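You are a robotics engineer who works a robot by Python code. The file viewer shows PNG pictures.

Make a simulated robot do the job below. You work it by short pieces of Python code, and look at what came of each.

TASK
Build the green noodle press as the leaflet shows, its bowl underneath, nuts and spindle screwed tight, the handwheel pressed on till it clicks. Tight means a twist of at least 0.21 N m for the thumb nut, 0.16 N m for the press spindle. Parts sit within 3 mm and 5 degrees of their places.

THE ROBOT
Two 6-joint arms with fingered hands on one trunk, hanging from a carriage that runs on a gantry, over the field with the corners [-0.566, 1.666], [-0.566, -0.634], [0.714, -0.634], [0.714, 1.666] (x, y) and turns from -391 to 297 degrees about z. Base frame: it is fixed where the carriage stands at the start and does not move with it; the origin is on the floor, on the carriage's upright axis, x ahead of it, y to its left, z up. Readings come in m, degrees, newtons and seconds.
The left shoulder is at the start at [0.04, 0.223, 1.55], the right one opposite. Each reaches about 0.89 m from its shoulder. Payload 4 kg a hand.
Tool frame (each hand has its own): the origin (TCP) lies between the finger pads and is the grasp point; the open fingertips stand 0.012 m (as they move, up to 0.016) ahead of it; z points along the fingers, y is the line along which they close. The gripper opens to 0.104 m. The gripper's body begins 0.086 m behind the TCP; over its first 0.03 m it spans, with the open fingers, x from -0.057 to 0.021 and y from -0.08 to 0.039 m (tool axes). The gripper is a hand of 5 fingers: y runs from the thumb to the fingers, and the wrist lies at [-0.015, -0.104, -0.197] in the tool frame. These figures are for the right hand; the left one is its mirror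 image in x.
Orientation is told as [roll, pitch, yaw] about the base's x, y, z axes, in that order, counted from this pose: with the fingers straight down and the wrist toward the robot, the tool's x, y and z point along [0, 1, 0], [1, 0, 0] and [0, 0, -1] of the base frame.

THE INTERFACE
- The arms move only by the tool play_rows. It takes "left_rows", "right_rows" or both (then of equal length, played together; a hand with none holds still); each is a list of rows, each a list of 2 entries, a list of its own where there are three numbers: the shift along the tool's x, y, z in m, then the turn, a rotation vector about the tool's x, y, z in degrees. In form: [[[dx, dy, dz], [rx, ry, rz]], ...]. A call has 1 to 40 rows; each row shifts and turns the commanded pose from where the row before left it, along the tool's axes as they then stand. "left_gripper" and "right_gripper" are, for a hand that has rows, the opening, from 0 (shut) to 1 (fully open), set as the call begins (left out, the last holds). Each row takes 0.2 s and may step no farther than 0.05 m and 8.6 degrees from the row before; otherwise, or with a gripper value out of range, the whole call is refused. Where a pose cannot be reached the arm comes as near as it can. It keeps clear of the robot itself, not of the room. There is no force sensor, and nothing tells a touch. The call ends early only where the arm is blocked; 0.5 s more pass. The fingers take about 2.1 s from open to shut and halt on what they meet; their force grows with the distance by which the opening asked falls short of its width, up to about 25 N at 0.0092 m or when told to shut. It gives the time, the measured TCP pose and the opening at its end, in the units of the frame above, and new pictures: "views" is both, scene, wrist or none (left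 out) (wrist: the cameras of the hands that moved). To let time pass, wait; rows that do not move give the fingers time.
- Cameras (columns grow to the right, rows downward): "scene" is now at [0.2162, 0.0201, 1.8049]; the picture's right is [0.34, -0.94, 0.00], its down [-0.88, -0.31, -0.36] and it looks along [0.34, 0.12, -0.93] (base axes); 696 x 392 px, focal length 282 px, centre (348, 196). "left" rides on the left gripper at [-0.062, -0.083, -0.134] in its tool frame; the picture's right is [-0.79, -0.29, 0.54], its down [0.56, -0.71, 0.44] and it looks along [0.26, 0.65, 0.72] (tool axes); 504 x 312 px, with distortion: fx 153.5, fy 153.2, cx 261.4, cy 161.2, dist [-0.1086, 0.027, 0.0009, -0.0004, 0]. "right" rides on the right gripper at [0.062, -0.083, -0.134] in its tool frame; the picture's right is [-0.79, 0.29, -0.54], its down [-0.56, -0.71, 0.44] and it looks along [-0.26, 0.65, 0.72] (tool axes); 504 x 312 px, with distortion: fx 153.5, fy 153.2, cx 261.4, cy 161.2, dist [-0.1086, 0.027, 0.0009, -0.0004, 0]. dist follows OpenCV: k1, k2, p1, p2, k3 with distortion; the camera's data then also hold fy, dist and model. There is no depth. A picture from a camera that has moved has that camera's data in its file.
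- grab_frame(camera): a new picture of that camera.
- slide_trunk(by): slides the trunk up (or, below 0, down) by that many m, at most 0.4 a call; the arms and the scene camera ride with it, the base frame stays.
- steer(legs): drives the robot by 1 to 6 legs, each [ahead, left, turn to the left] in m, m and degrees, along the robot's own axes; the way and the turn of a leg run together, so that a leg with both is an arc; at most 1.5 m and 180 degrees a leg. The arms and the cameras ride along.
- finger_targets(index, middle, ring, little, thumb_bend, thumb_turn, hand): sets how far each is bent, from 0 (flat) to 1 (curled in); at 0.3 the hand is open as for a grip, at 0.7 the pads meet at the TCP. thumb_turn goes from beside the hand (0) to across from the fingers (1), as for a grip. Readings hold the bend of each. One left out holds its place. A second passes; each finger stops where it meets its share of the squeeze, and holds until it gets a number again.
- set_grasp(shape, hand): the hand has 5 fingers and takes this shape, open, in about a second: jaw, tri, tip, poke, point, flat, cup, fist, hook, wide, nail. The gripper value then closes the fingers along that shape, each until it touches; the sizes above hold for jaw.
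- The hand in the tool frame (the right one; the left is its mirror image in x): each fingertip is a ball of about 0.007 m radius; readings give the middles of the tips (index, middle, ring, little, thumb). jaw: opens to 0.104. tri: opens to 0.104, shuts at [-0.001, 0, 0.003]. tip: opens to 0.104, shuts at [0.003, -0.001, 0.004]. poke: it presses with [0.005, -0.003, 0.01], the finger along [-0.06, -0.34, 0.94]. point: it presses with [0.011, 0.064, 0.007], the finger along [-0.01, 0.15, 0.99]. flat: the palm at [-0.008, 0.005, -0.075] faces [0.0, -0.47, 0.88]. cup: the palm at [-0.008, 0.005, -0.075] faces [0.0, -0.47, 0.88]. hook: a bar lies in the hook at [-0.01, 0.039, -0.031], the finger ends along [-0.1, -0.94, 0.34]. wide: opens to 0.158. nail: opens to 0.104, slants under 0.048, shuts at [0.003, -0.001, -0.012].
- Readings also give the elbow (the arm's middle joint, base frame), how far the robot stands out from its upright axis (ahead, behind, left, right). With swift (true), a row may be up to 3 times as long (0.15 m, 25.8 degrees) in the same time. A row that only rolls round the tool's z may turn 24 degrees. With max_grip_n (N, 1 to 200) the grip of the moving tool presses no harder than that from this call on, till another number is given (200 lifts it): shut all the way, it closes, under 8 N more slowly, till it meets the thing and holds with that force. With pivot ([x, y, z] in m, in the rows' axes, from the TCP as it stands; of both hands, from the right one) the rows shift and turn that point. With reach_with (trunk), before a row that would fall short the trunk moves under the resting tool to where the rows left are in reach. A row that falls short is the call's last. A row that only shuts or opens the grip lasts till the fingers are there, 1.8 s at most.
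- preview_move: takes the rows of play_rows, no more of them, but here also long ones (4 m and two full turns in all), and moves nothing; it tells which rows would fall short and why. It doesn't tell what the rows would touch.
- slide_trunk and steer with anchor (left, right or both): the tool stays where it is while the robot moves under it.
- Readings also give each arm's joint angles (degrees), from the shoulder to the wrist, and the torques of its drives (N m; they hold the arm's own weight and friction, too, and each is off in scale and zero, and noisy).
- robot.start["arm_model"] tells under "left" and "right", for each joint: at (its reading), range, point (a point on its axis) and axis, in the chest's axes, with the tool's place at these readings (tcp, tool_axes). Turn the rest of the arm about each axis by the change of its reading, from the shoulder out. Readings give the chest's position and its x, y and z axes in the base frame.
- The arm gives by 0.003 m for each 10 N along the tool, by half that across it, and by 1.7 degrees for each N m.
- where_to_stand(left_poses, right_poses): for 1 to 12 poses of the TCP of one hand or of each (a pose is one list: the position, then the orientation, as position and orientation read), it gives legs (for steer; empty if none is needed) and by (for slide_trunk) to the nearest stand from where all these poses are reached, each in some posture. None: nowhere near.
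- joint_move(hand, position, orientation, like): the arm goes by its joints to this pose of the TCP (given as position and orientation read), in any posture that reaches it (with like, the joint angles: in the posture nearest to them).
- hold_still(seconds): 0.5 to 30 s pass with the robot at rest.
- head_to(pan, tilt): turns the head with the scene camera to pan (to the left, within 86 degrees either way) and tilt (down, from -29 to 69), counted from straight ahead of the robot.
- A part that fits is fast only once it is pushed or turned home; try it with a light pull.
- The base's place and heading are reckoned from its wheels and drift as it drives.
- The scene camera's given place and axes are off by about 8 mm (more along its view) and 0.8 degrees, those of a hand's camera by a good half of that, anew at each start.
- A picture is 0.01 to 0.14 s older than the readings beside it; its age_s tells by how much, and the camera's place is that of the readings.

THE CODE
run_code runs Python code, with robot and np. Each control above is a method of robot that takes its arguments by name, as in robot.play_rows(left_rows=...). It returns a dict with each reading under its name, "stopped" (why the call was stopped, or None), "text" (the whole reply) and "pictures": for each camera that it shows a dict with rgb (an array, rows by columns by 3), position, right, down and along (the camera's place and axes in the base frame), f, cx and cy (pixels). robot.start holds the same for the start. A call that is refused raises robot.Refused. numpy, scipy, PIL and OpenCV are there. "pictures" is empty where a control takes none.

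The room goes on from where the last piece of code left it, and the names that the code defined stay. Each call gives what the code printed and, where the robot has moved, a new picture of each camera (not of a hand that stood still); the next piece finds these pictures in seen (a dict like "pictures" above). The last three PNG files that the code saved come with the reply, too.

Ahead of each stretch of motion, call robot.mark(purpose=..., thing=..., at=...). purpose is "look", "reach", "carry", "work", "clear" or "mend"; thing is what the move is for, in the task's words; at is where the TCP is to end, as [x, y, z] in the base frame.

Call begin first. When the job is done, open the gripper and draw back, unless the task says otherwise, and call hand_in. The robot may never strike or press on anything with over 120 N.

Request:
begin()

```text
The code runs in /workdir/runs/start0.
time: 0.0
left_position: [0.4881, 0.3021, 1.1177]
left_orientation: [0.0, 0.0, -0.1]
left_grip_width: 0.1037
left_shape: jaw
left_bend: [0.3, 0.3, 0.3, 0.3, 0.3, 0.98]
left_fingertips: [[-0.0109, 0.0583, 0.0032], [0.0102, 0.0593, 0.0036], [0.0309, 0.0593, -0.0001], [0.0544, 0.0552, -0.0171], [0.0005, -0.0582, 0.0024]]
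left_joint angles: [3.1, 7.1, 0.0, 112.0, 6.0, -78.0, 2.7]
left_joint torques: [11.29, 2.91, -0.56, 7.15, -0.91, 0.8, -0.07]
left_elbow: [0.0872, 0.2665, 1.2094]
right_position: [0.3535, -0.4531, 0.9816]
right_orientation: [0.0, 0.0, 0.0]
right_grip_width: 0.1035
right_shape: jaw
right_bend: [0.3, 0.3, 0.3, 0.3, 0.3, 0.98]
right_fingertips: [[0.0113, 0.0585, 0.0031], [-0.0101, 0.0586, 0.0037], [-0.0313, 0.0594, 0.0005], [-0.0554, 0.0555, -0.0181], [0.0004, -0.0584, 0.0024]]
right_joint angles: [-24.5, 35.1, 0.0, 100.3, 26.9, -37.3, 9.8]
right_joint torques: [3.6, 12.44, -0.12, 7.35, -1.04, 0.59, 0.04]
right_elbow: [-0.0484, -0.4202, 1.2827]
trunk travel left (down, up): [-0.723, 0.077]
robot x, y, heading: [0.0009, -0.0026, 0.1]
stands out: [0.564, 0.115, 0.365, 0.516]
chest position: [0.0001, 0.001, 1.55]
chest axes: [[1.0, 0.0, 0.0], [0.0, 1.0, 0.0], [0.0, 0.0, 1.0]]
head pan, tilt: [19.7, 68.8]
at 0 s; pictures: scene, right, left
```

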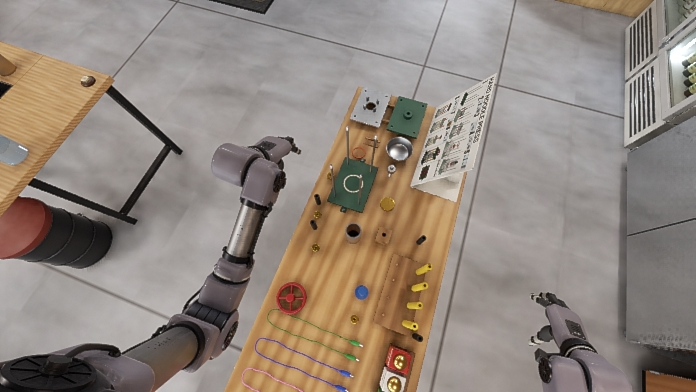

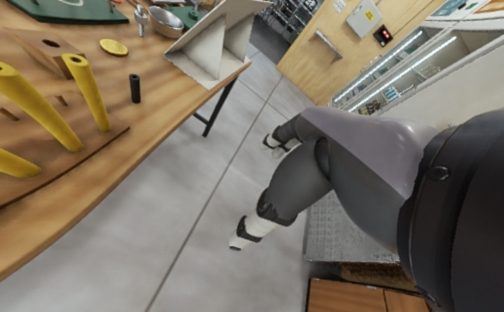

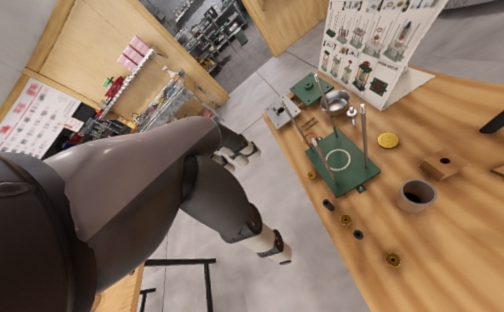

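```python
import numpy as np, cv2, json, os
from PIL import Image
s=robot.start
print(s.keys())
for k,v in s['pictures'].items():
    print(k,{a:(b if a!='rgb' else b.shape) for a,b in v.items()})
print(json.dumps(s['arm_model'],default=str))
def up(p,name,box=None,k=3):
    a=p['rgb'] if isinstance(p,dict) else p
    im=Image.fromarray(a)
    if box: im=im.crop(box)
    im=im.resize((int(im.width*k),int(im.height*k)),Image.LANCZOS)
    im.save(name)
up(s['pictures']['scene'],'a.png',(290,60,510,270),5)
up(s['pictures']['left'],'b.png',(250,0,504,312),4)
print(os.getcwd(),os.listdir('.'))
```

```text
dict_keys(['stopped', 'text', 'time', 'left_position', 'left_orientation', 'left_grip_width', 'left_shape', 'left_bend', 'left_fingertips', 'left_joint angles', 'left_joint torques', 'left_elbow', 'right_position', 'right_orientation', 'right_grip_width', 'right_shape', 'right_bend', 'right_fingertips', 'right_joint angles', 'right_joint torques', 'right_elbow', 'trunk travel left (down, up)', 'robot x, y, heading', 'stands out', 'chest position', 'chest axes', 'head pan, tilt', 'pictures', 'arm_model'])
scene {'position': array([0.2162, 0.0201, 1.8049]), 'right': array([ 0.3365, -0.9417,  0.    ]), 'down': array([-0.8777, -0.3136, -0.3624]), 'along': array([ 0.3412,  0.1219, -0.932 ]), 'f': 281.6, 'cx': 348.0, 'cy': 196.0, 'age_s': 0.045, 'rgb': (392, 696, 3)}
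right {'position': array([ 0.2715, -0.3911,  1.1147]), 'right': array([ 0.2881, -0.7893,  0.5421]), 'down': array([-0.7065, -0.5574, -0.4361]), 'along': array([ 0.6464, -0.2575, -0.7182]), 'f': 153.5, 'cx': 261.4, 'cy': 161.2, 'fy': 153.2, 'dist': array([-0.1086,  0.027 ,  0.0009, -0.0004,  0.    ]), 'model': 'radial', 'age_s': 0.043, 'rgb': (312, 504, 3)}
left {'position': array([0.4054, 0.2413, 1.2526]), 'right': array([-0.2885, -0.7897, -0.5414]), 'down': array([-0.7065,  0.5573, -0.4363]), 'along': array([ 0.6463,  0.2566, -0.7187]), 'f': 153.5, 'cx': 261.4, 'cy': 161.2, 'fy': 153.2, 'dist': array([-0.1086,  0.027 ,  0.0009, -0.0004,  0.    ]), 'model': 'radial', 'age_s': 0.053, 'rgb': (312, 504, 3)}
{"left": {"at": [3.11, 7.1, 0.0, 112.01, 6.01, -77.98, 2.72], "range": [[-66.0, 170.0], [-23.0, 147.0], [0.0, 0.0], [2.0, 144.0], [-164.0, 164.0], [-115.0, 115.0], [-172.0, 172.0]], "point": [[0.04, 0.1524, 0.0], [0.04, 0.223, 0.0], [0.0456, 0.2357, -0.1023], [0.0887, 0.2655, -0.3393], [0.1911, 0.2644, -0.3249], [0.3836, 0.3172, -0.2345], [0.4167, 0.3172, -0.2784]], "axis": [[0.0, -1.0, 0.0], [0.9985, 0.0, 0.0542], [0.0, 0.0, 0.0], [0.0067, -0.9923, -0.1234], [-0.9056, 0.0463, -0.4216], [-0.0378, -0.9989, -0.0285], [-0.6018, -0.0001, 0.7986]], "slides": [false, false, false, false, false, false, false], "tcp": [0.4881, 0.3022, -0.4318], "tool_axes": [[-0.0001, 1.0, 0.0], [1.0, 0.0001, 0.0], [0.0, 0.0, -1.0]]}, "right": {"at": [-24.49, 35.14, 0.0, 100.28, 26.92, -37.35, 9.75], "range": [[-66.0, 170.0], [-23.0, 147.0], [0.0, 0.0], [2.0, 144.0], [-164.0, 164.0], [-115.0, 115.0], [-172.0, 172.0]], "point": [[0.04, -0.1523, 0.0], [0.04, -0.223, 0.0], [0.005, -0.2824, -0.0768], [-0.0491, -0.4211, -0.2686], [0.0402, -0.4281, -0.3202], [0.2495, -0.4681, -0.3716], [0.2826, -0.4681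, -0.4155]], "axis": [[0.0, -1.0, 0.0], [-0.9101, 0.0, 0.4145], [0.0, 0.0, 0.0], [0.2386, -0.8177, 0.5238], [0.9559, 0.1028, -0.275], [0.1353, -0.9855, 0.102], [0.6019, 0.0, -0.7986]], "slides": [false, false, false, false, false, false, false], "tcp": [0.3539, -0.4531, -0.5688], "tool_axes": [[0.0, 1.0, 0.0], [1.0, 0.0, 0.0001], [0.0001, 0.0, -1.0]]}}
/workdir/runs/start0 ['now.json', '.link', '.new', 'a.png', '.mark', '.shown', 'printed.txt', 'pics', 'b.png']
at 0 s; pictures: a.png, b.png
```

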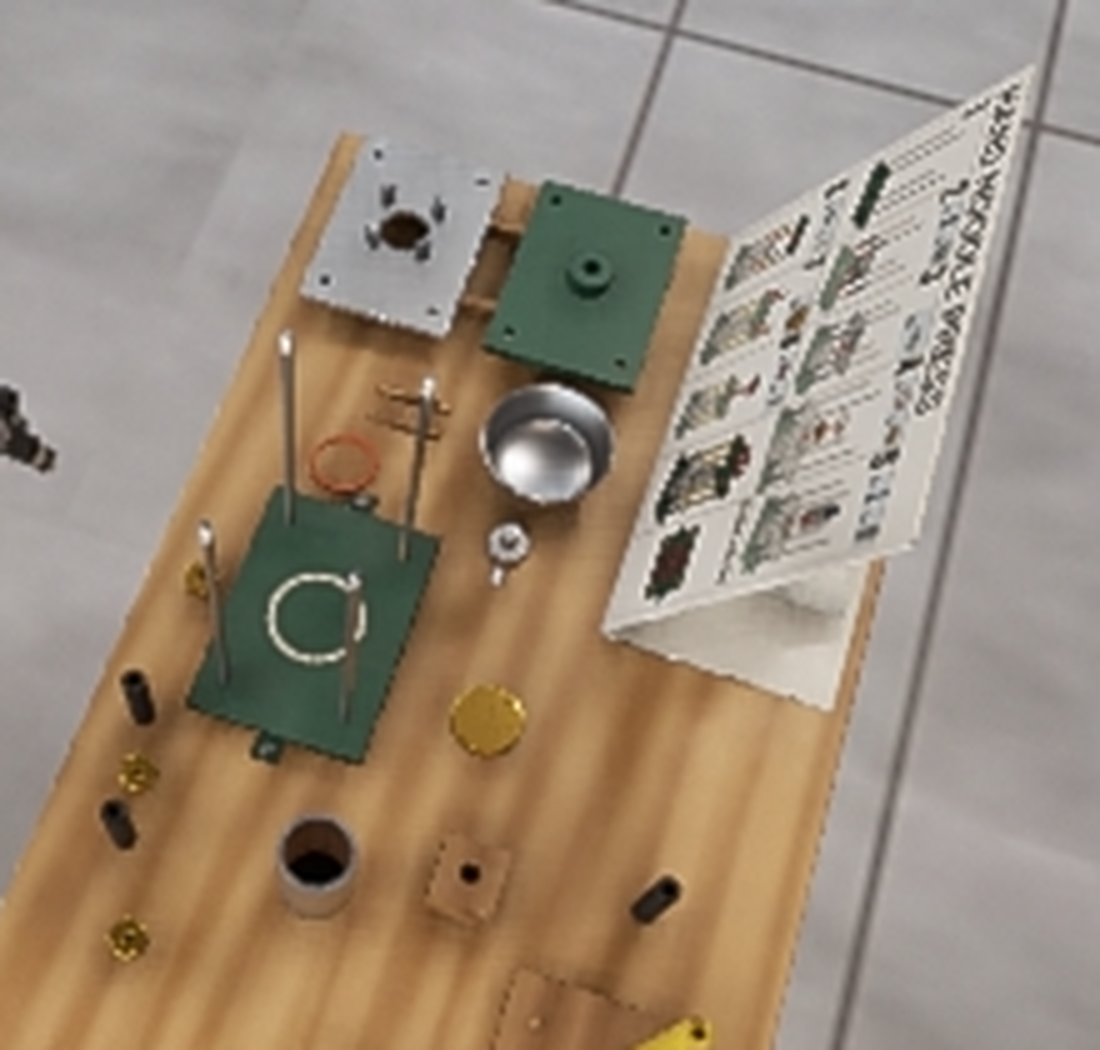

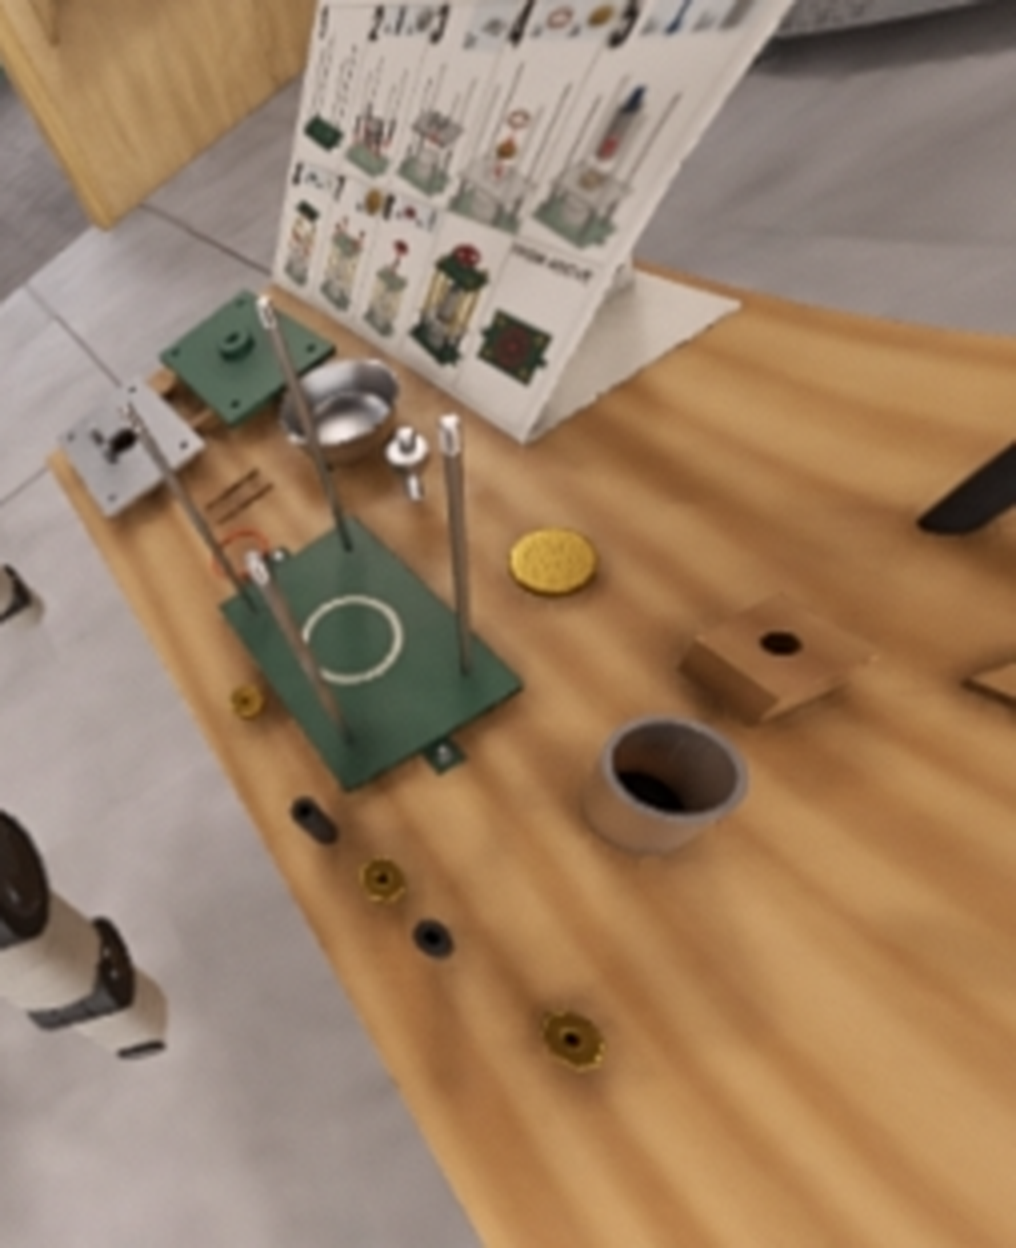

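```python
from scipy.spatial.transform import Rotation as Rot
np.set_printoptions(precision=4,suppress=True,linewidth=150)
def camR(p): 
    M=np.array([p['right'],p['down'],p['along']],float).T
    U,_,Vt=np.linalg.svd(M); return U@Vt
def Kd(p):
    K=np.array([[p['f'],0,p['cx']],[0,p.get('fy',p['f']),p['cy']],[0,0,1.]])
    return K,np.array(p.get('dist',np.zeros(5)),float)
def ray(p,u,v):
    K,d=Kd(p)
    xy=cv2.undistortPointsIter(np.array([[[u,v]]],float),K,d,None,None,(cv2.TERM_CRITERIA_COUNT|cv2.TERM_CRITERIA_EPS,100,1e-10))[0,0]
    r=camR(p)@np.array([xy[0],xy[1],1.]); return np.array(p['position'],float),r/np.linalg.norm(r)
def onz(p,u,v,z):
    o,r=ray(p,u,v); return o+r*(z-o[2])/r[2]
def proj(p,P):
    K,d=Kd(p); P=np.atleast_2d(np.array(P,float))
    Q=(P-p['position'])@camR(p)
    return cv2.projectPoints(Q.reshape(-1,1,3),np.zeros(3),np.zeros(3),K,d)[0].reshape(-1,2)
def tri(*obs):
    A=np.zeros((3,3));b=np.zeros(3);rs=[]
    for p,u,v in obs:
        o,r=ray(p,u,v);M=np.eye(3)-np.outer(r,r);A+=M;b+=M@o;rs.append((o,M))
    X=np.linalg.solve(A,b)
    return X,[round(float(np.linalg.norm(M@(X-o))),4) for o,M in rs]
S0=s['pictures']['scene'];L0=s['pictures']['left'];R0=s['pictures']['right']
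a=lambda x,y:(S0,290+x/5,60+y/5)
b=lambda x,y:(L0,250+x/4,y/4)
for n,pa,pb in [('die',(488,719),(553,560)),('nut1',(128,938),(573,1039)),('nut2',(137,773),(381,879)),('rod',(205,530),(258,562)),('rod',(353,578),(450,428)),('rod',(428,385),(264,305)),('basec',(360,764),(522,685)),('basec',(188,705),(350,790)),('ring',(317,618),(352,639)),('leaf',(603,633),(525,441)),('barrel',(318,851),(675,768)),('hole',(469,873),(779,642))]:
    print(n,*tri(a(*pa),b(*pb)))
print(open('now.json').read()[:1500]); print(os.listdir('pics'))
```

```text
die [ 0.6317 -0.0017  0.732 ] [0.0007, 0.0007]
nut1 [0.3643 0.2061 0.744 ] [0.0034, 0.0034]
nut2 [0.4954 0.2526 0.7165] [0.0019, 0.0019]
rod [0.5892 0.2116 1.006 ] [0.0026, 0.0026]
rod [0.5858 0.1107 1.0123] [0.0021, 0.0021]
rod [0.7336 0.1114 1.0179] [0.005, 0.005]
basec [0.5623 0.0838 0.7267] [0.0005, 0.0005]
basec [0.5665 0.2354 0.7105] [0.001, 0.001]
ring [0.6727 0.1592 0.7253] [0.0012, 0.0012]
leaf [ 0.7368 -0.0688  0.7348] [0.0024, 0.0024]
barrel [0.456  0.0861 0.8259] [0.0024, 0.0024]
hole [ 0.4915 -0.0225  0.7809] [0.0003, 0.0003]
{"scene": "pics/001_scene", "right": "pics/001_right", "left": "pics/001_left"}
['001_scene.png', '001_right.png', '000_scene.png', '000_left.json', '001_right.json', '000_left.png', '000_scene.json', '000_right.png', '001_left.png', '001_left.json', '001_scene.json', '000_right.json']
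at 0 s; pictures: none, as the robot has not moved
```

```python
def warp(p,O,U,V,w,h,res):
    # picture of plane: O top-left, U right, V down (unit vectors)
    xs,ys=np.meshgrid(np.arange(int(w/res))*res,np.arange(int(h/res))*res)
    P=np.array(O)+xs[...,None]*np.array(U)+ys[...,None]*np.array(V)
    uv=proj(p,P.reshape(-1,3)).reshape(xs.shape+(2,)).astype(np.float32)
    return cv2.remap(p['rgb'],uv[...,0],uv[...,1],cv2.INTER_CUBIC)
def ortho(p,x0,x1,y0,y1,z,res=0.001,grid=0.1,name=None):
    # as seen by robot heading -90: right=-x, down=+y
    im=np.ascontiguousarray(warp(p,[x1,y0,z],[-1,0,0],[0,1,0],x1-x0,y1-y0,res))
    if grid:
        for x in np.arange(np.ceil(x0/grid)*grid,x1,grid):
            u=int(round((x1-x)/res)); cv2.line(im,(u,0),(u,8),(255,0,0),1); cv2.putText(im,'%.2f'%x,(u-15,22),0,0.4,(255,0,0),1)
        for y in np.arange(np.ceil(y0/grid)*grid,y1,grid):
            v=int(round((y-y0)/res)); cv2.line(im,(0,v),(8,v),(255,0,0),1); cv2.putText(im,'%.2f'%y,(10,v+4),0,0.4,(255,0,0),1)
    if name: Image.fromarray(im).save(name)
    return im
ortho(S0,-0.15,1.25,-0.3,0.4,0.72,name='a.png')
up(S0,'b.png',(240,190,460,392),5)
for n,pa,pb in [('leafBL',(730,235),(272,278)),]:
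    print(n,*tri(a(*pa),b(*pb)))
for q in [(1033,66),(918,548)]:
    o,r=ray(*a(*q)); print([ (o+r*(z-o[2])/r[2]) for z in (1.0,1.05,1.1)])
```

```text
leafBL [ 1.1556 -0.0716  0.7489] [0.0045, 0.0045]
[array([ 1.1537, -0.2277,  1.    ]), array([ 1.0955, -0.2123,  1.05  ]), array([ 1.0372, -0.1969,  1.1   ])]
[array([ 0.7303, -0.2207,  1.    ]), array([ 0.6984, -0.2058,  1.05  ]), array([ 0.6664, -0.1908,  1.1   ])]
at 0 s; pictures: a.png, b.png
```

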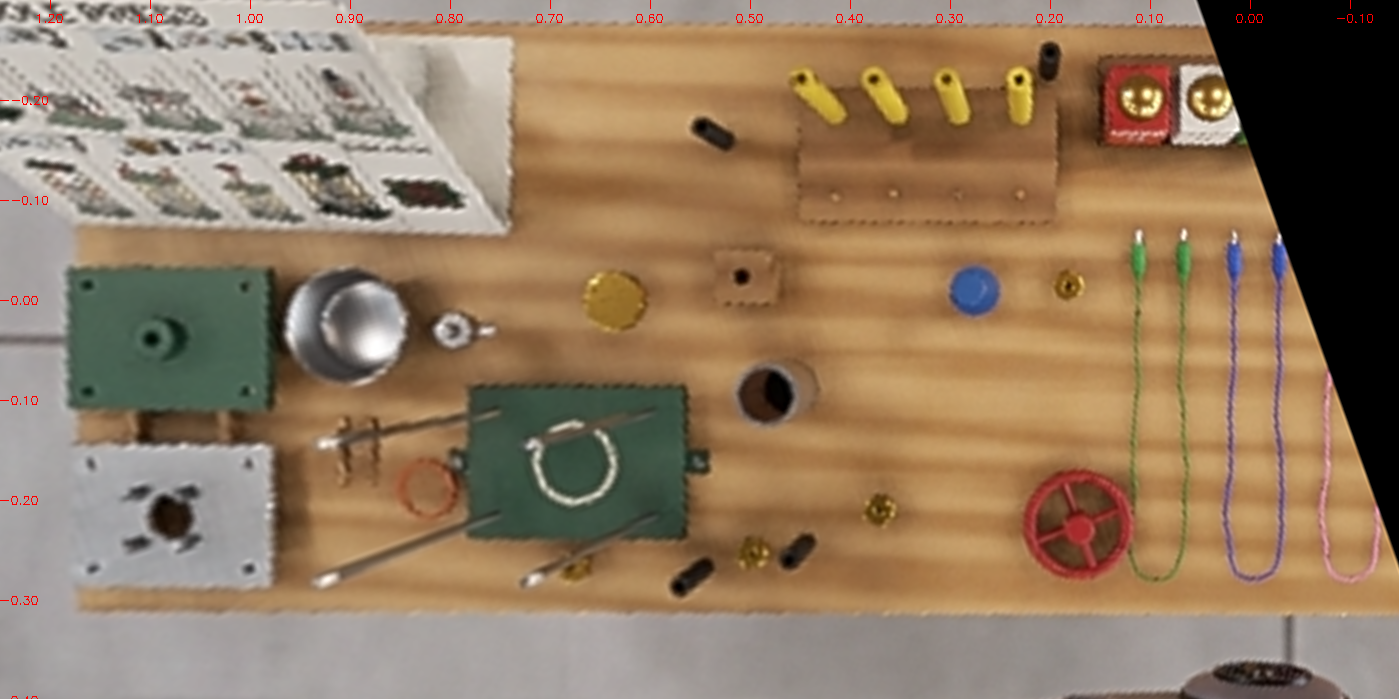

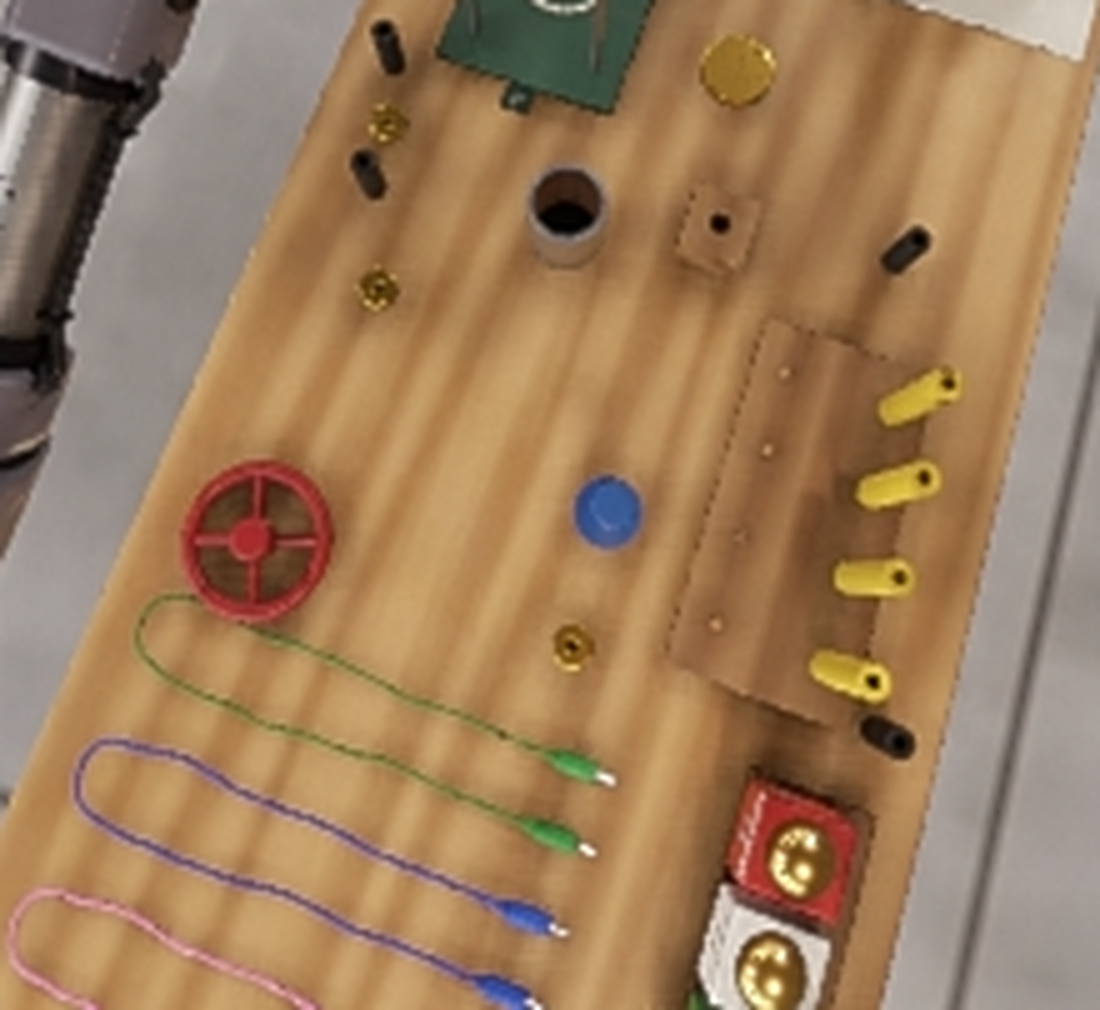

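```python
robot.mark(purpose="look",thing="leaflet and press parts",at=[0.98,0.10,1.118])
r=robot.steer(legs=[[0.063,0.99,-90]])
print(r['text'])
```

```text
time: 5.3
left_position: [0.9808, 0.1336, 1.1178]
left_orientation: [-0.1, -0.1, -87.5]
left_grip_width: 0.1039
left_shape: jaw
left_bend: [0.3, 0.3, 0.3, 0.3, 0.3, 0.98]
left_fingertips: [[-0.0109, 0.0583, 0.0032], [0.0102, 0.0593, 0.0036], [0.0309, 0.0593, -0.0001], [0.0544, 0.0552, -0.0171], [0.0005, -0.0582, 0.0024]]
left_joint angles: [3.1, 7.1, 0.0, 112.0, 6.0, -78.0, 2.7]
left_joint torques: [11.06, 2.9, -0.52, 7.18, -0.92, 0.79, -0.07]
left_elbow: [0.9263, 0.5292, 1.2084]
right_position: [0.2189, 0.2324, 0.9817]
right_orientation: [0.0, 0.0, -87.3]
right_grip_width: 0.1037
right_shape: jaw
right_bend: [0.3, 0.3, 0.3, 0.3, 0.3, 0.98]
right_fingertips: [[0.0113, 0.0585, 0.0031], [-0.0101, 0.0586, 0.0037], [-0.0313, 0.0594, 0.0005], [-0.0554, 0.0555, -0.0181], [0.0004, -0.0584, 0.0024]]
right_joint angles: [-24.5, 35.1, 0.0, 100.3, 26.9, -37.3, 9.8]
right_joint torques: [3.95, 12.97, -0.01, 7.37, -0.93, 0.49, -0.01]
right_elbow: [0.2322, 0.6369, 1.2818]
trunk travel left (down, up): [-0.723, 0.077]
robot x, y, heading: [0.6561, 0.6087, -87.3]
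stands out: [0.564, 0.114, 0.365, 0.516]
chest position: [0.6567, 0.6074, 1.5495]
chest axes: [[0.0458, -0.999, 0.0001], [0.999, 0.0458, 0.0], [0.0, 0.0001, 1.0]]
head pan, tilt: [19.7, 68.8]
cut short: leg 1
at 5 s; pictures: scene, right, left
```

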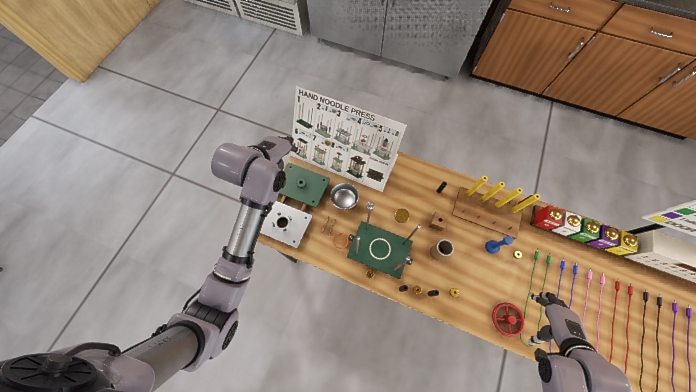

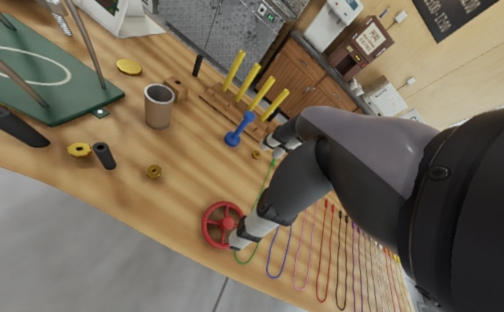

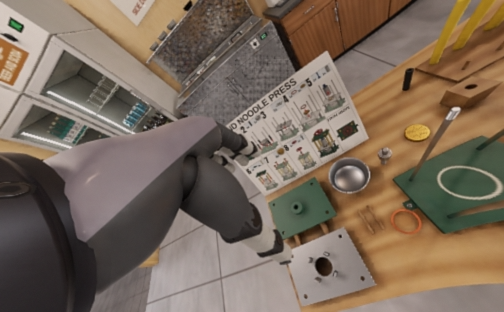

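```python
S1,L1,R1=seen['scene'],seen['left'],seen['right']
up(S1,'a.png',(270,80,550,340),4.5)
up(L1,'b.png',(220,40,504,312),4.5)
up(R1,'c.png',(0,0,310,260),4.5)
```

```text
at 5 s; pictures: a.png, b.png, c.png
```

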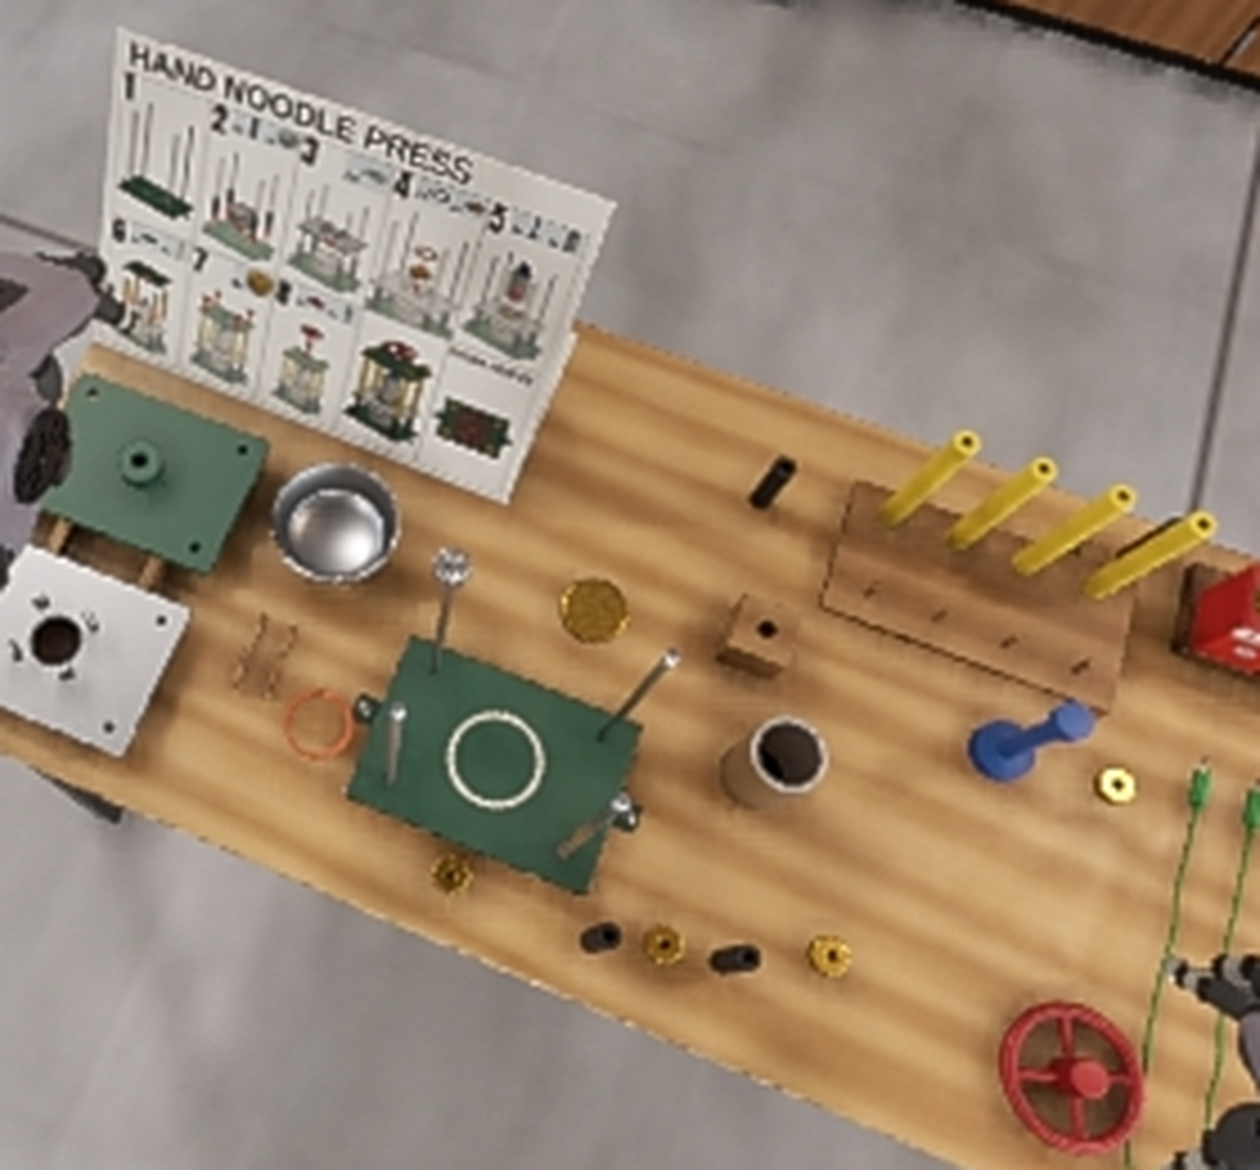

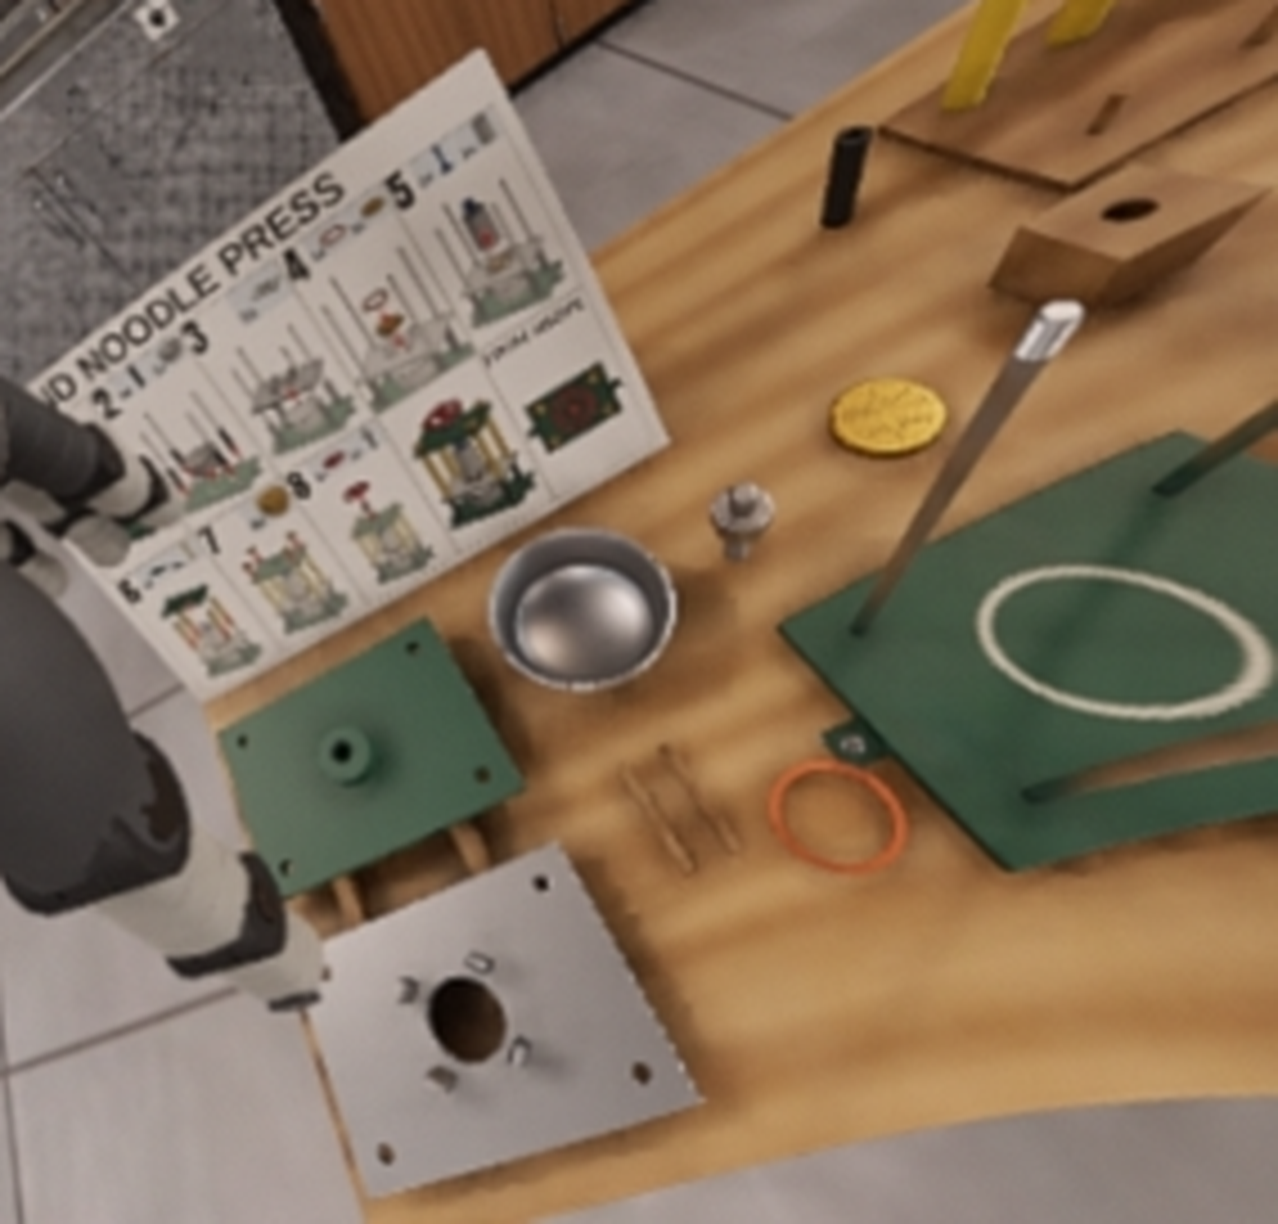

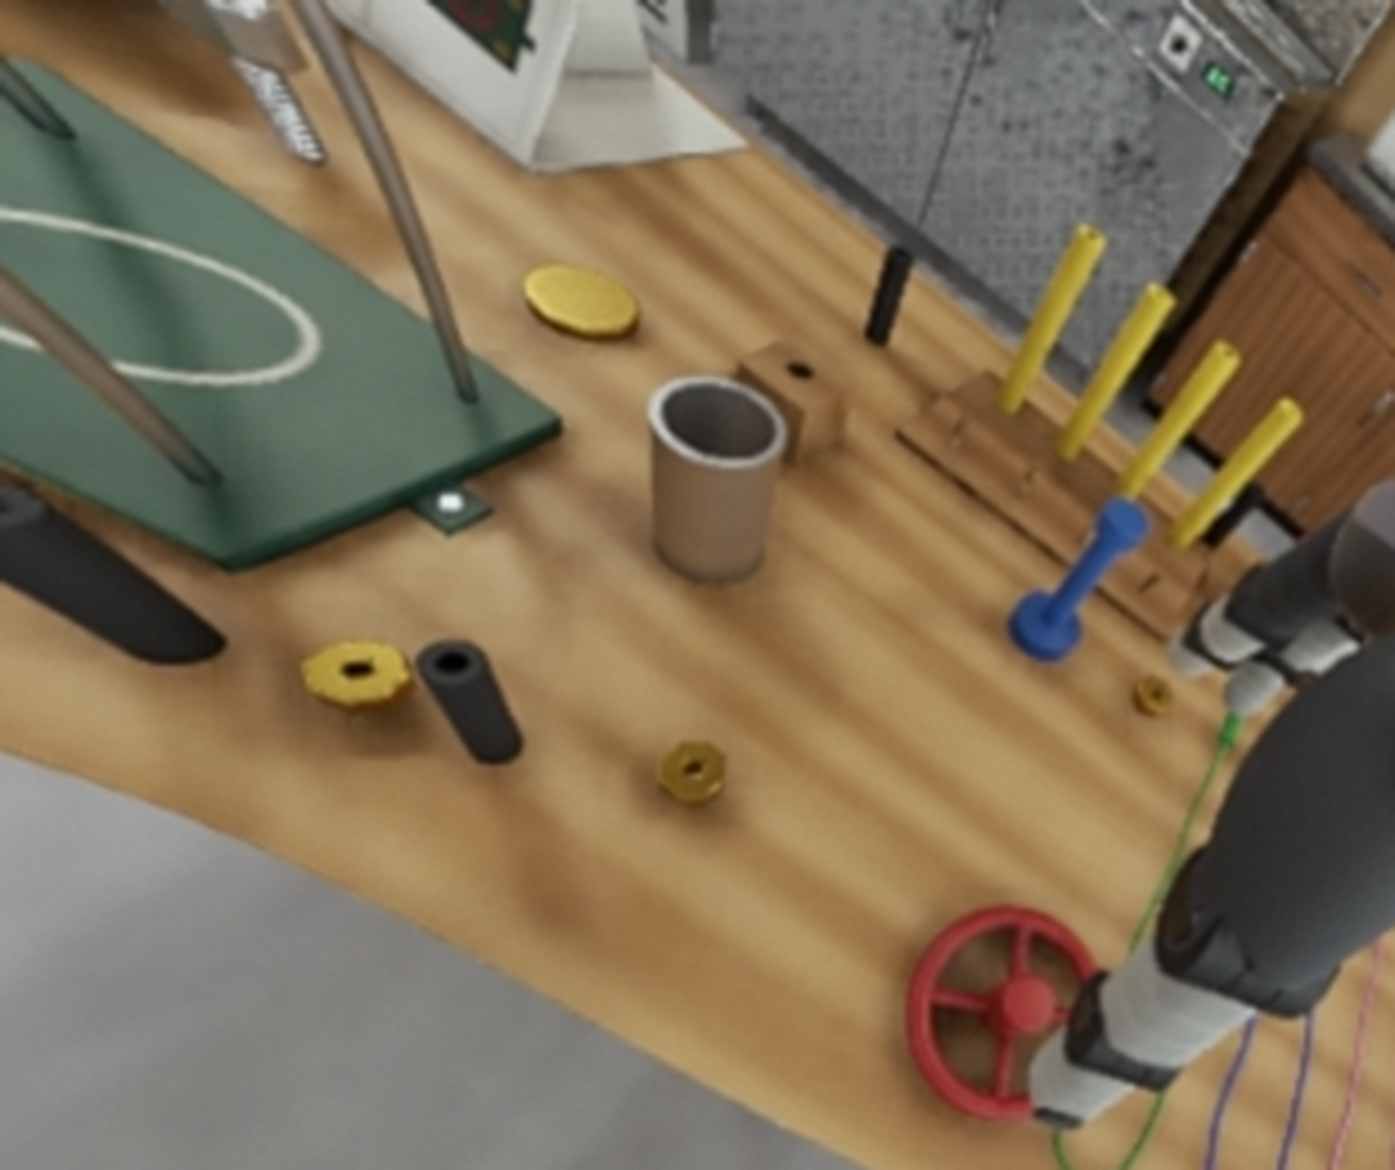

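```python
lib=r'''
from scipy.optimize import least_squares, minimize
from scipy.spatial.transform import Slerp
RREF=np.array([[0,1,0],[1,0,0],[0,0,-1.]]).T
def o2R(o): return Rot.from_euler('xyz',o,degrees=True).as_matrix()@RREF
def R2o(R): return Rot.from_matrix(R@RREF.T).as_euler('xyz',degrees=True)
def rv(v): return Rot.from_rotvec(np.radians(v)).as_matrix()
def Rz(a): return rv([0,0,a])
def Rx(a): return rv([a,0,0])
def Ry(a): return rv([0,a,0])
def ang(A,B): return np.degrees(Rot.from_matrix(A.T@B).magnitude())
AM=robot.start['arm_model']; JI=[0,1,3,4,5,6]
_AM={h:dict(at=np.array(AM[h]['at'])[JI],rng=np.array(AM[h]['range'])[JI],pt=np.array(AM[h]['point'])[JI],ax=np.array([np.array(x)/np.linalg.norm(x) for x in np.array(AM[h]['axis'])[JI]]),tcp=np.array(AM[h]['tcp']),R=np.array(AM[h]['tool_axes']).T) for h in AM}
def _rod(k,t):
    K=np.array([[0,-k[2],k[1]],[k[2],0,-k[0]],[-k[1],k[0],0]]); return np.eye(3)+np.sin(t)*K+(1-np.cos(t))*K@K
def fk(h,q,full=False):
    m=_AM[h];R=np.eye(3);t=np.zeros(3);P=[];A=[]
    for i in range(6):
        P.append(R@m['pt'][i]+t);A.append(R@m['ax'][i])
        Ri=_rod(m['ax'][i],np.radians(q[i]-m['at'][i]));ti=m['pt'][i]-Ri@m['pt'][i]
        t=R@ti+t;R=R@Ri
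    if full: return R@m['tcp']+t,R@m['R'],np.array(P),np.array(A)
    return R@m['tcp']+t,R@m['R']
ST={}
def upd(r):
    for k,v in r.items():
        if k not in('pictures','text'): ST[k]=v
def chest(): return np.array(ST['chest position']),np.array(ST['chest axes']).T
def qnow(h): return np.array(ST[h+'_joint angles'])[JI]
def meas(h): return np.array(ST[h+'_position']),o2R(ST[h+'_orientation'])
def ik(h,p,R,q0=None,ch=None,it=60):
    c,C=ch if ch is not None else chest()
    pl=C.T@(np.array(p)-c);Rl=C.T@R;m=_AM[h]
    q=np.array(qnow(h) if q0 is None else q0,float)
    for _ in range(it):
        x,X,P,A=fk(h,q,True)
        e=np.r_[pl-x,0.3*Rot.from_matrix(Rl@X.T).as_rotvec()]
        if np.linalg.norm(e)<1e-5: break
        J=np.vstack([np.cross(A,x-P).T,0.3*A.T])
        dq=np.degrees(J.T@np.linalg.solve(J@J.T+1e-4*np.eye(6),e))
        mx=np.abs(dq).max()
        if mx>20: dq*=20/mx
        q=np.clip(q+dq,m['rng'][:,0],m['rng'][:,1])
    return q,float(np.linalg.norm(e))
def margin(h,q):
    g=_AM[h]['rng']; return float(np.minimum(q-g[:,0],g[:,1]-q).min())
def mkchest(x,y,hd,z): return np.array([x,y,z]),Rz(hd)
CAMT={'left':(np.array([-0.062,-0.083,-0.134]),),'right':(np.array([0.062,-0.083,-0.134]),)}
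for h,p in (('left',L0),('right',R0)):
    P,Rr=np.array(s[h+'_position']),o2R(s[h+'_orientation'])
    CAMT[h]=(Rr.T@(p['position']-P),Rr.T@camR(p))
def vcam(h,p,R):
    t,Rc=CAMT[h];M=R@Rc;d=dict(L0 if h=='left' else R0);d.update(position=np.array(p)+R@t,right=M[:,0],down=M[:,1],along=M[:,2]);return d
'''
open('lib1.py','w').write(lib); exec(lib)
upd(r)
print(CAMT)
for h in('left','right'):
    c,C=chest();x,X=fk(h,qnow(h));print(c+C@x,meas(h)[0],ang(C@X,meas(h)[1]))
a=lambda x,y:(S1,270+x/4.5,80+y/4.5)
b=lambda x,y:(L1,220+x/4.5,40+y/4.5)
c=lambda x,y:(R1,x/4.5,y/4.5)
print(tri(a(508,503),b(668,440),c(530,167)))
print(tri(a(616,203),b(481,47)))
print(tri(a(594,608),b(888,414),c(581,298)))
print(tri(a(640,725),b(1181,430),c(560,420)))
print(onz(*b(203,700),0.725))
for h in('left','right'): print(h,qnow(h))
```

```text
{'left': (array([-0.0609, -0.0826, -0.1349]), array([[-0.7902,  0.556 ,  0.2577],
       [-0.2872, -0.7074,  0.6458],
       [ 0.5414,  0.4363,  0.7187]])), 'right': (array([ 0.062 , -0.082 , -0.1331]), array([[-0.7893, -0.5574, -0.2574],
       [ 0.2881, -0.7065,  0.6464],
       [-0.5422,  0.4361,  0.7182]]))}
[0.981  0.1338 1.1176] [0.9808 0.1336 1.1178] 0.21740897381731702
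[0.2206 0.2329 0.9808] [0.2189 0.2324 0.9817] 0.14299639992804328
(array([ 0.7253, -0.0548,  0.7575]), [0.0073, 0.006, 0.0029])
(array([ 0.7195, -0.2122,  1.0037]), [0.0027, 0.0027])
(array([0.6222, 0.012 , 0.7615]), [0.0058, 0.0045, 0.0027])
(array([0.5542, 0.0932, 0.7625]), [0.0051, 0.0042, 0.0028])
[ 1.1604 -0.0812  0.725 ]
left [  3.1   7.1 112.    6.  -78.    2.7]
right [-24.5  35.1 100.3  26.9 -37.3   9.8]
at 5 s; pictures: none, as the robot has not moved
```

```python
LB=np.array([0.725,-0.062,0.74]);LT=np.array([0.72,-0.212,1.0]);U=np.array([1,0,0.]);W=0.425
V=(LT-LB);V[0]=0;Hh=np.linalg.norm(V);V/=Hh;Nn=np.cross(V,U);print(Nn,Hh)
gp=np.array([LB+U*W*i+V*Hh*j for i in np.linspace(0,1,6) for j in np.linspace(0.03,0.88,4)])
mask=np.ones((312,504),np.uint8)
cv2.fillPoly(mask,[np.array([(0,150),(80,145),(200,115),(220,120),(260,150),(250,168),(225,165),(262,205),(295,260),(280,268),(220,240),(180,210),(150,250),(100,300),(90,312),(0,312)])],0)
mask[0]=mask[-1]=0;mask[:,0]=mask[:,-1]=0
from scipy.ndimage import distance_transform_edt as edt, map_coordinates
big=np.zeros((912,1104),np.uint8);big[300:612,300:804]=mask
sd=edt(big)-edt(1-big)
hp=np.array([[x,y,z] for x in(-0.024,0.061) for y in(-0.068,0.074) for z in(0.011,-0.129)]+[[-0.062,-0.083,-0.134],[0.015,-0.104,-0.197]])
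def cost(x,show=False):
    p=x[:3];R=o2R(x[3:]*100);cam=vcam('left',p,R)
    uv=proj(cam,gp);d=map_coordinates(sd,[uv[:,1]+300,uv[:,0]+300],order=1,mode='nearest')
    du=proj(cam,gp+U*0.001)-uv;dv=proj(cam,gp+V*0.001)-uv
    sv=np.array([np.linalg.svd(np.array([i,j]))[1][1] for i,j in zip(du,dv)])
    H=p+hp@R.T;cl=((H-LB)@Nn).min();zz=H[:,2].min()
    q,e=ik('left',p,R,it=25)
    if show: print(d.min(),sv.min(),sv.mean(),cl,zz,q,e)
    return -sv.min()-sv.mean()+0.01*np.sum(np.maximum(0,4-d)**2)+100*max(0,0.05-cl)+100*max(0,0.86-zz)+100*e+0.1*max(0,8-margin('left',q))+0.05*np.sum(x[3:]**2)
best=None
for y0 in(-0.9,-0.5):
    o=minimize(cost,[1.05,0.05,0.95,0,0,y0],method='Powell',options=dict(maxfev=1500))
    print(o.fun,o.x);cost(o.x,True)
    if best is None or o.fun<best.fun:best=o
```

```text
[-0.      0.8662  0.4997] 0.30016662039607267
-4.1870419451782776e+16 [ 2.6463  0.1959  0.9497 -0.     -0.0518 -0.9   ]
-494.23172702690795 1837.107118445833 4.187041945183111e+16 0.2613714784814013 0.9326539249290691 [ 51.1532  48.4041  10.4228  75.6688 -93.8547 -77.4783] 1.4094680009154825
-453848125278963.2 [ 0.8474 -1.568   0.9467 -0.     -0.     -0.5   ]
-425.6782822743017 1.3117141959216523 453848125323051.25 -1.2691747005396063 0.9356974173813261 [ 64.1106  -4.3503  22.      -6.8794 -38.1023  12.8019] 1.4082633792974804
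at 5 s; pictures: none, as the robot has not moved
```

```python
from scipy.optimize import differential_evolution
def cost(x,show=False):
    p=x[:3];R=o2R(x[3:]*100);cam=vcam('left',p,R)
    if ((gp-cam['position'])@cam['along']).min()<0.05: return 1e3
    uv=proj(cam,gp);d=map_coordinates(sd,[uv[:,1]+300,uv[:,0]+300],order=1,mode='nearest')
    du=proj(cam,gp+U*0.001)-uv;dv=proj(cam,gp+V*0.001)-uv
    sv=np.minimum(1.5,np.linalg.svd(np.stack([du,dv],1))[1][:,1])
    H=p+hp@R.T;cl=((H-LB)@Nn).min();zz=H[:,2].min()
    c0=-sv.min()-sv.mean()+0.01*np.sum(np.maximum(0,4-d)**2)+100*max(0,0.05-cl)+100*max(0,0.85-zz)+0.05*np.sum(x[3:]**2)
    if c0>0 and not show: return c0+1
    q,e=ik('left',p,R,it=15)
    if show: print(d.min(),sv.min(),sv.mean(),cl,zz,q,e)
    return c0+min(1,100*e+0.1*max(0,8-margin('left',q)))
o=differential_evolution(cost,[(0.9,1.2),(-0.15,0.2),(0.85,1.1),(-0.5,0.5),(-0.5,0.5),(-1.3,0)],maxiter=60,popsize=12,seed=0,polish=False)
print(o.fun,o.x);cost(o.x,True)
```

```text
-0.856656861472746 [ 1.1062 -0.0622  1.039   0.1505 -0.1658 -1.1425]
3.8698788324461773 0.4453217012569844 0.4793759213707765 0.08547248546240926 1.0034591347553368 [ 36.5929  18.4345  43.6938  52.6676 -35.5133 -65.1165] 1.013604081356903e-06
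at 5 s; pictures: none, as the robot has not moved
```

```python
gp=np.array([LB+U*i+V*Hh*j for i in np.linspace(0.17,0.36,4) for j in np.linspace(0.08,0.86,4)])
def cost(x,show=False):
    p=x[:3];R=o2R(x[3:]*100);cam=vcam('left',p,R)
    if ((gp-cam['position'])@cam['along']).min()<0.05: return 1e3
    uv=proj(cam,gp);d=map_coordinates(sd,[uv[:,1]+300,uv[:,0]+300],order=1,mode='nearest')
    du=proj(cam,gp+U*0.001)-uv;dv=proj(cam,gp+V*0.001)-uv
    sv=np.minimum(1.5,np.linalg.svd(np.stack([du,dv],1))[1][:,1])
    H=p+hp@R.T;cl=((H-LB)@Nn).min();zz=H[:,2].min()
    c0=-sv.min()-sv.mean()+0.01*np.sum(np.maximum(0,4-d)**2)+100*max(0,0.035-cl)+100*max(0,0.83-zz)+0.05*np.sum(x[3:]**2)
    if show: print(d.min(),sv.min(),sv.mean(),cl,zz,cam['position'],ik('left',p,R,ch=mkchest(0.657,0.607,-87.3,1.35)),ik('left',p-[0.17,0,0],R,ch=mkchest(0.657,0.607,-87.3,1.35)))
    return c0
for sd_ in (0,1):
    o=differential_evolution(cost,[(0.9,1.25),(-0.15,0.2),(0.83,1.1),(-0.5,0.5),(-0.5,0.5),(-1.3,0)],maxiter=200,popsize=12,seed=sd_,polish=False)
    print(o.fun,o.x);cost(o.x,True)
```

```text
-1.3164864157589784 [ 1.1361 -0.0587  0.8949 -0.3284 -0.2225 -0.5647]
5.46610077391108 0.6047372217357722 0.7367964858223118 0.03511190463345048 0.8299876176491567 [1.0816 0.0634 0.9991] (array([ 25.389 ,  20.9938,  59.0093,  39.8411, -20.7875,  10.2833]), 3.053031819402548e-06) (array([ 18.2429,   1.7654,  70.4347,  -3.6079, -21.938 ,  38.8201]), 3.252791855020435e-07)
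-1.3110956934125326 [ 1.1267 -0.0545  0.8916 -0.2898 -0.2181 -0.5594]
4.099348750845252 0.5826488656463416 0.7521837121307015 0.035441196699969736 0.8299848532840745 [1.0631 0.0612 0.9979] (array([ 23.877 ,  18.3759,  60.9368,  23.679 , -21.4364,  22.1983]), 4.732140100310572e-07) (array([ 17.9154,  -0.6031,  70.1266, -14.639 , -23.9702,  45.3549]), 2.9643821303307357e-07)
at 5 s; pictures: none, as the robot has not moved
```

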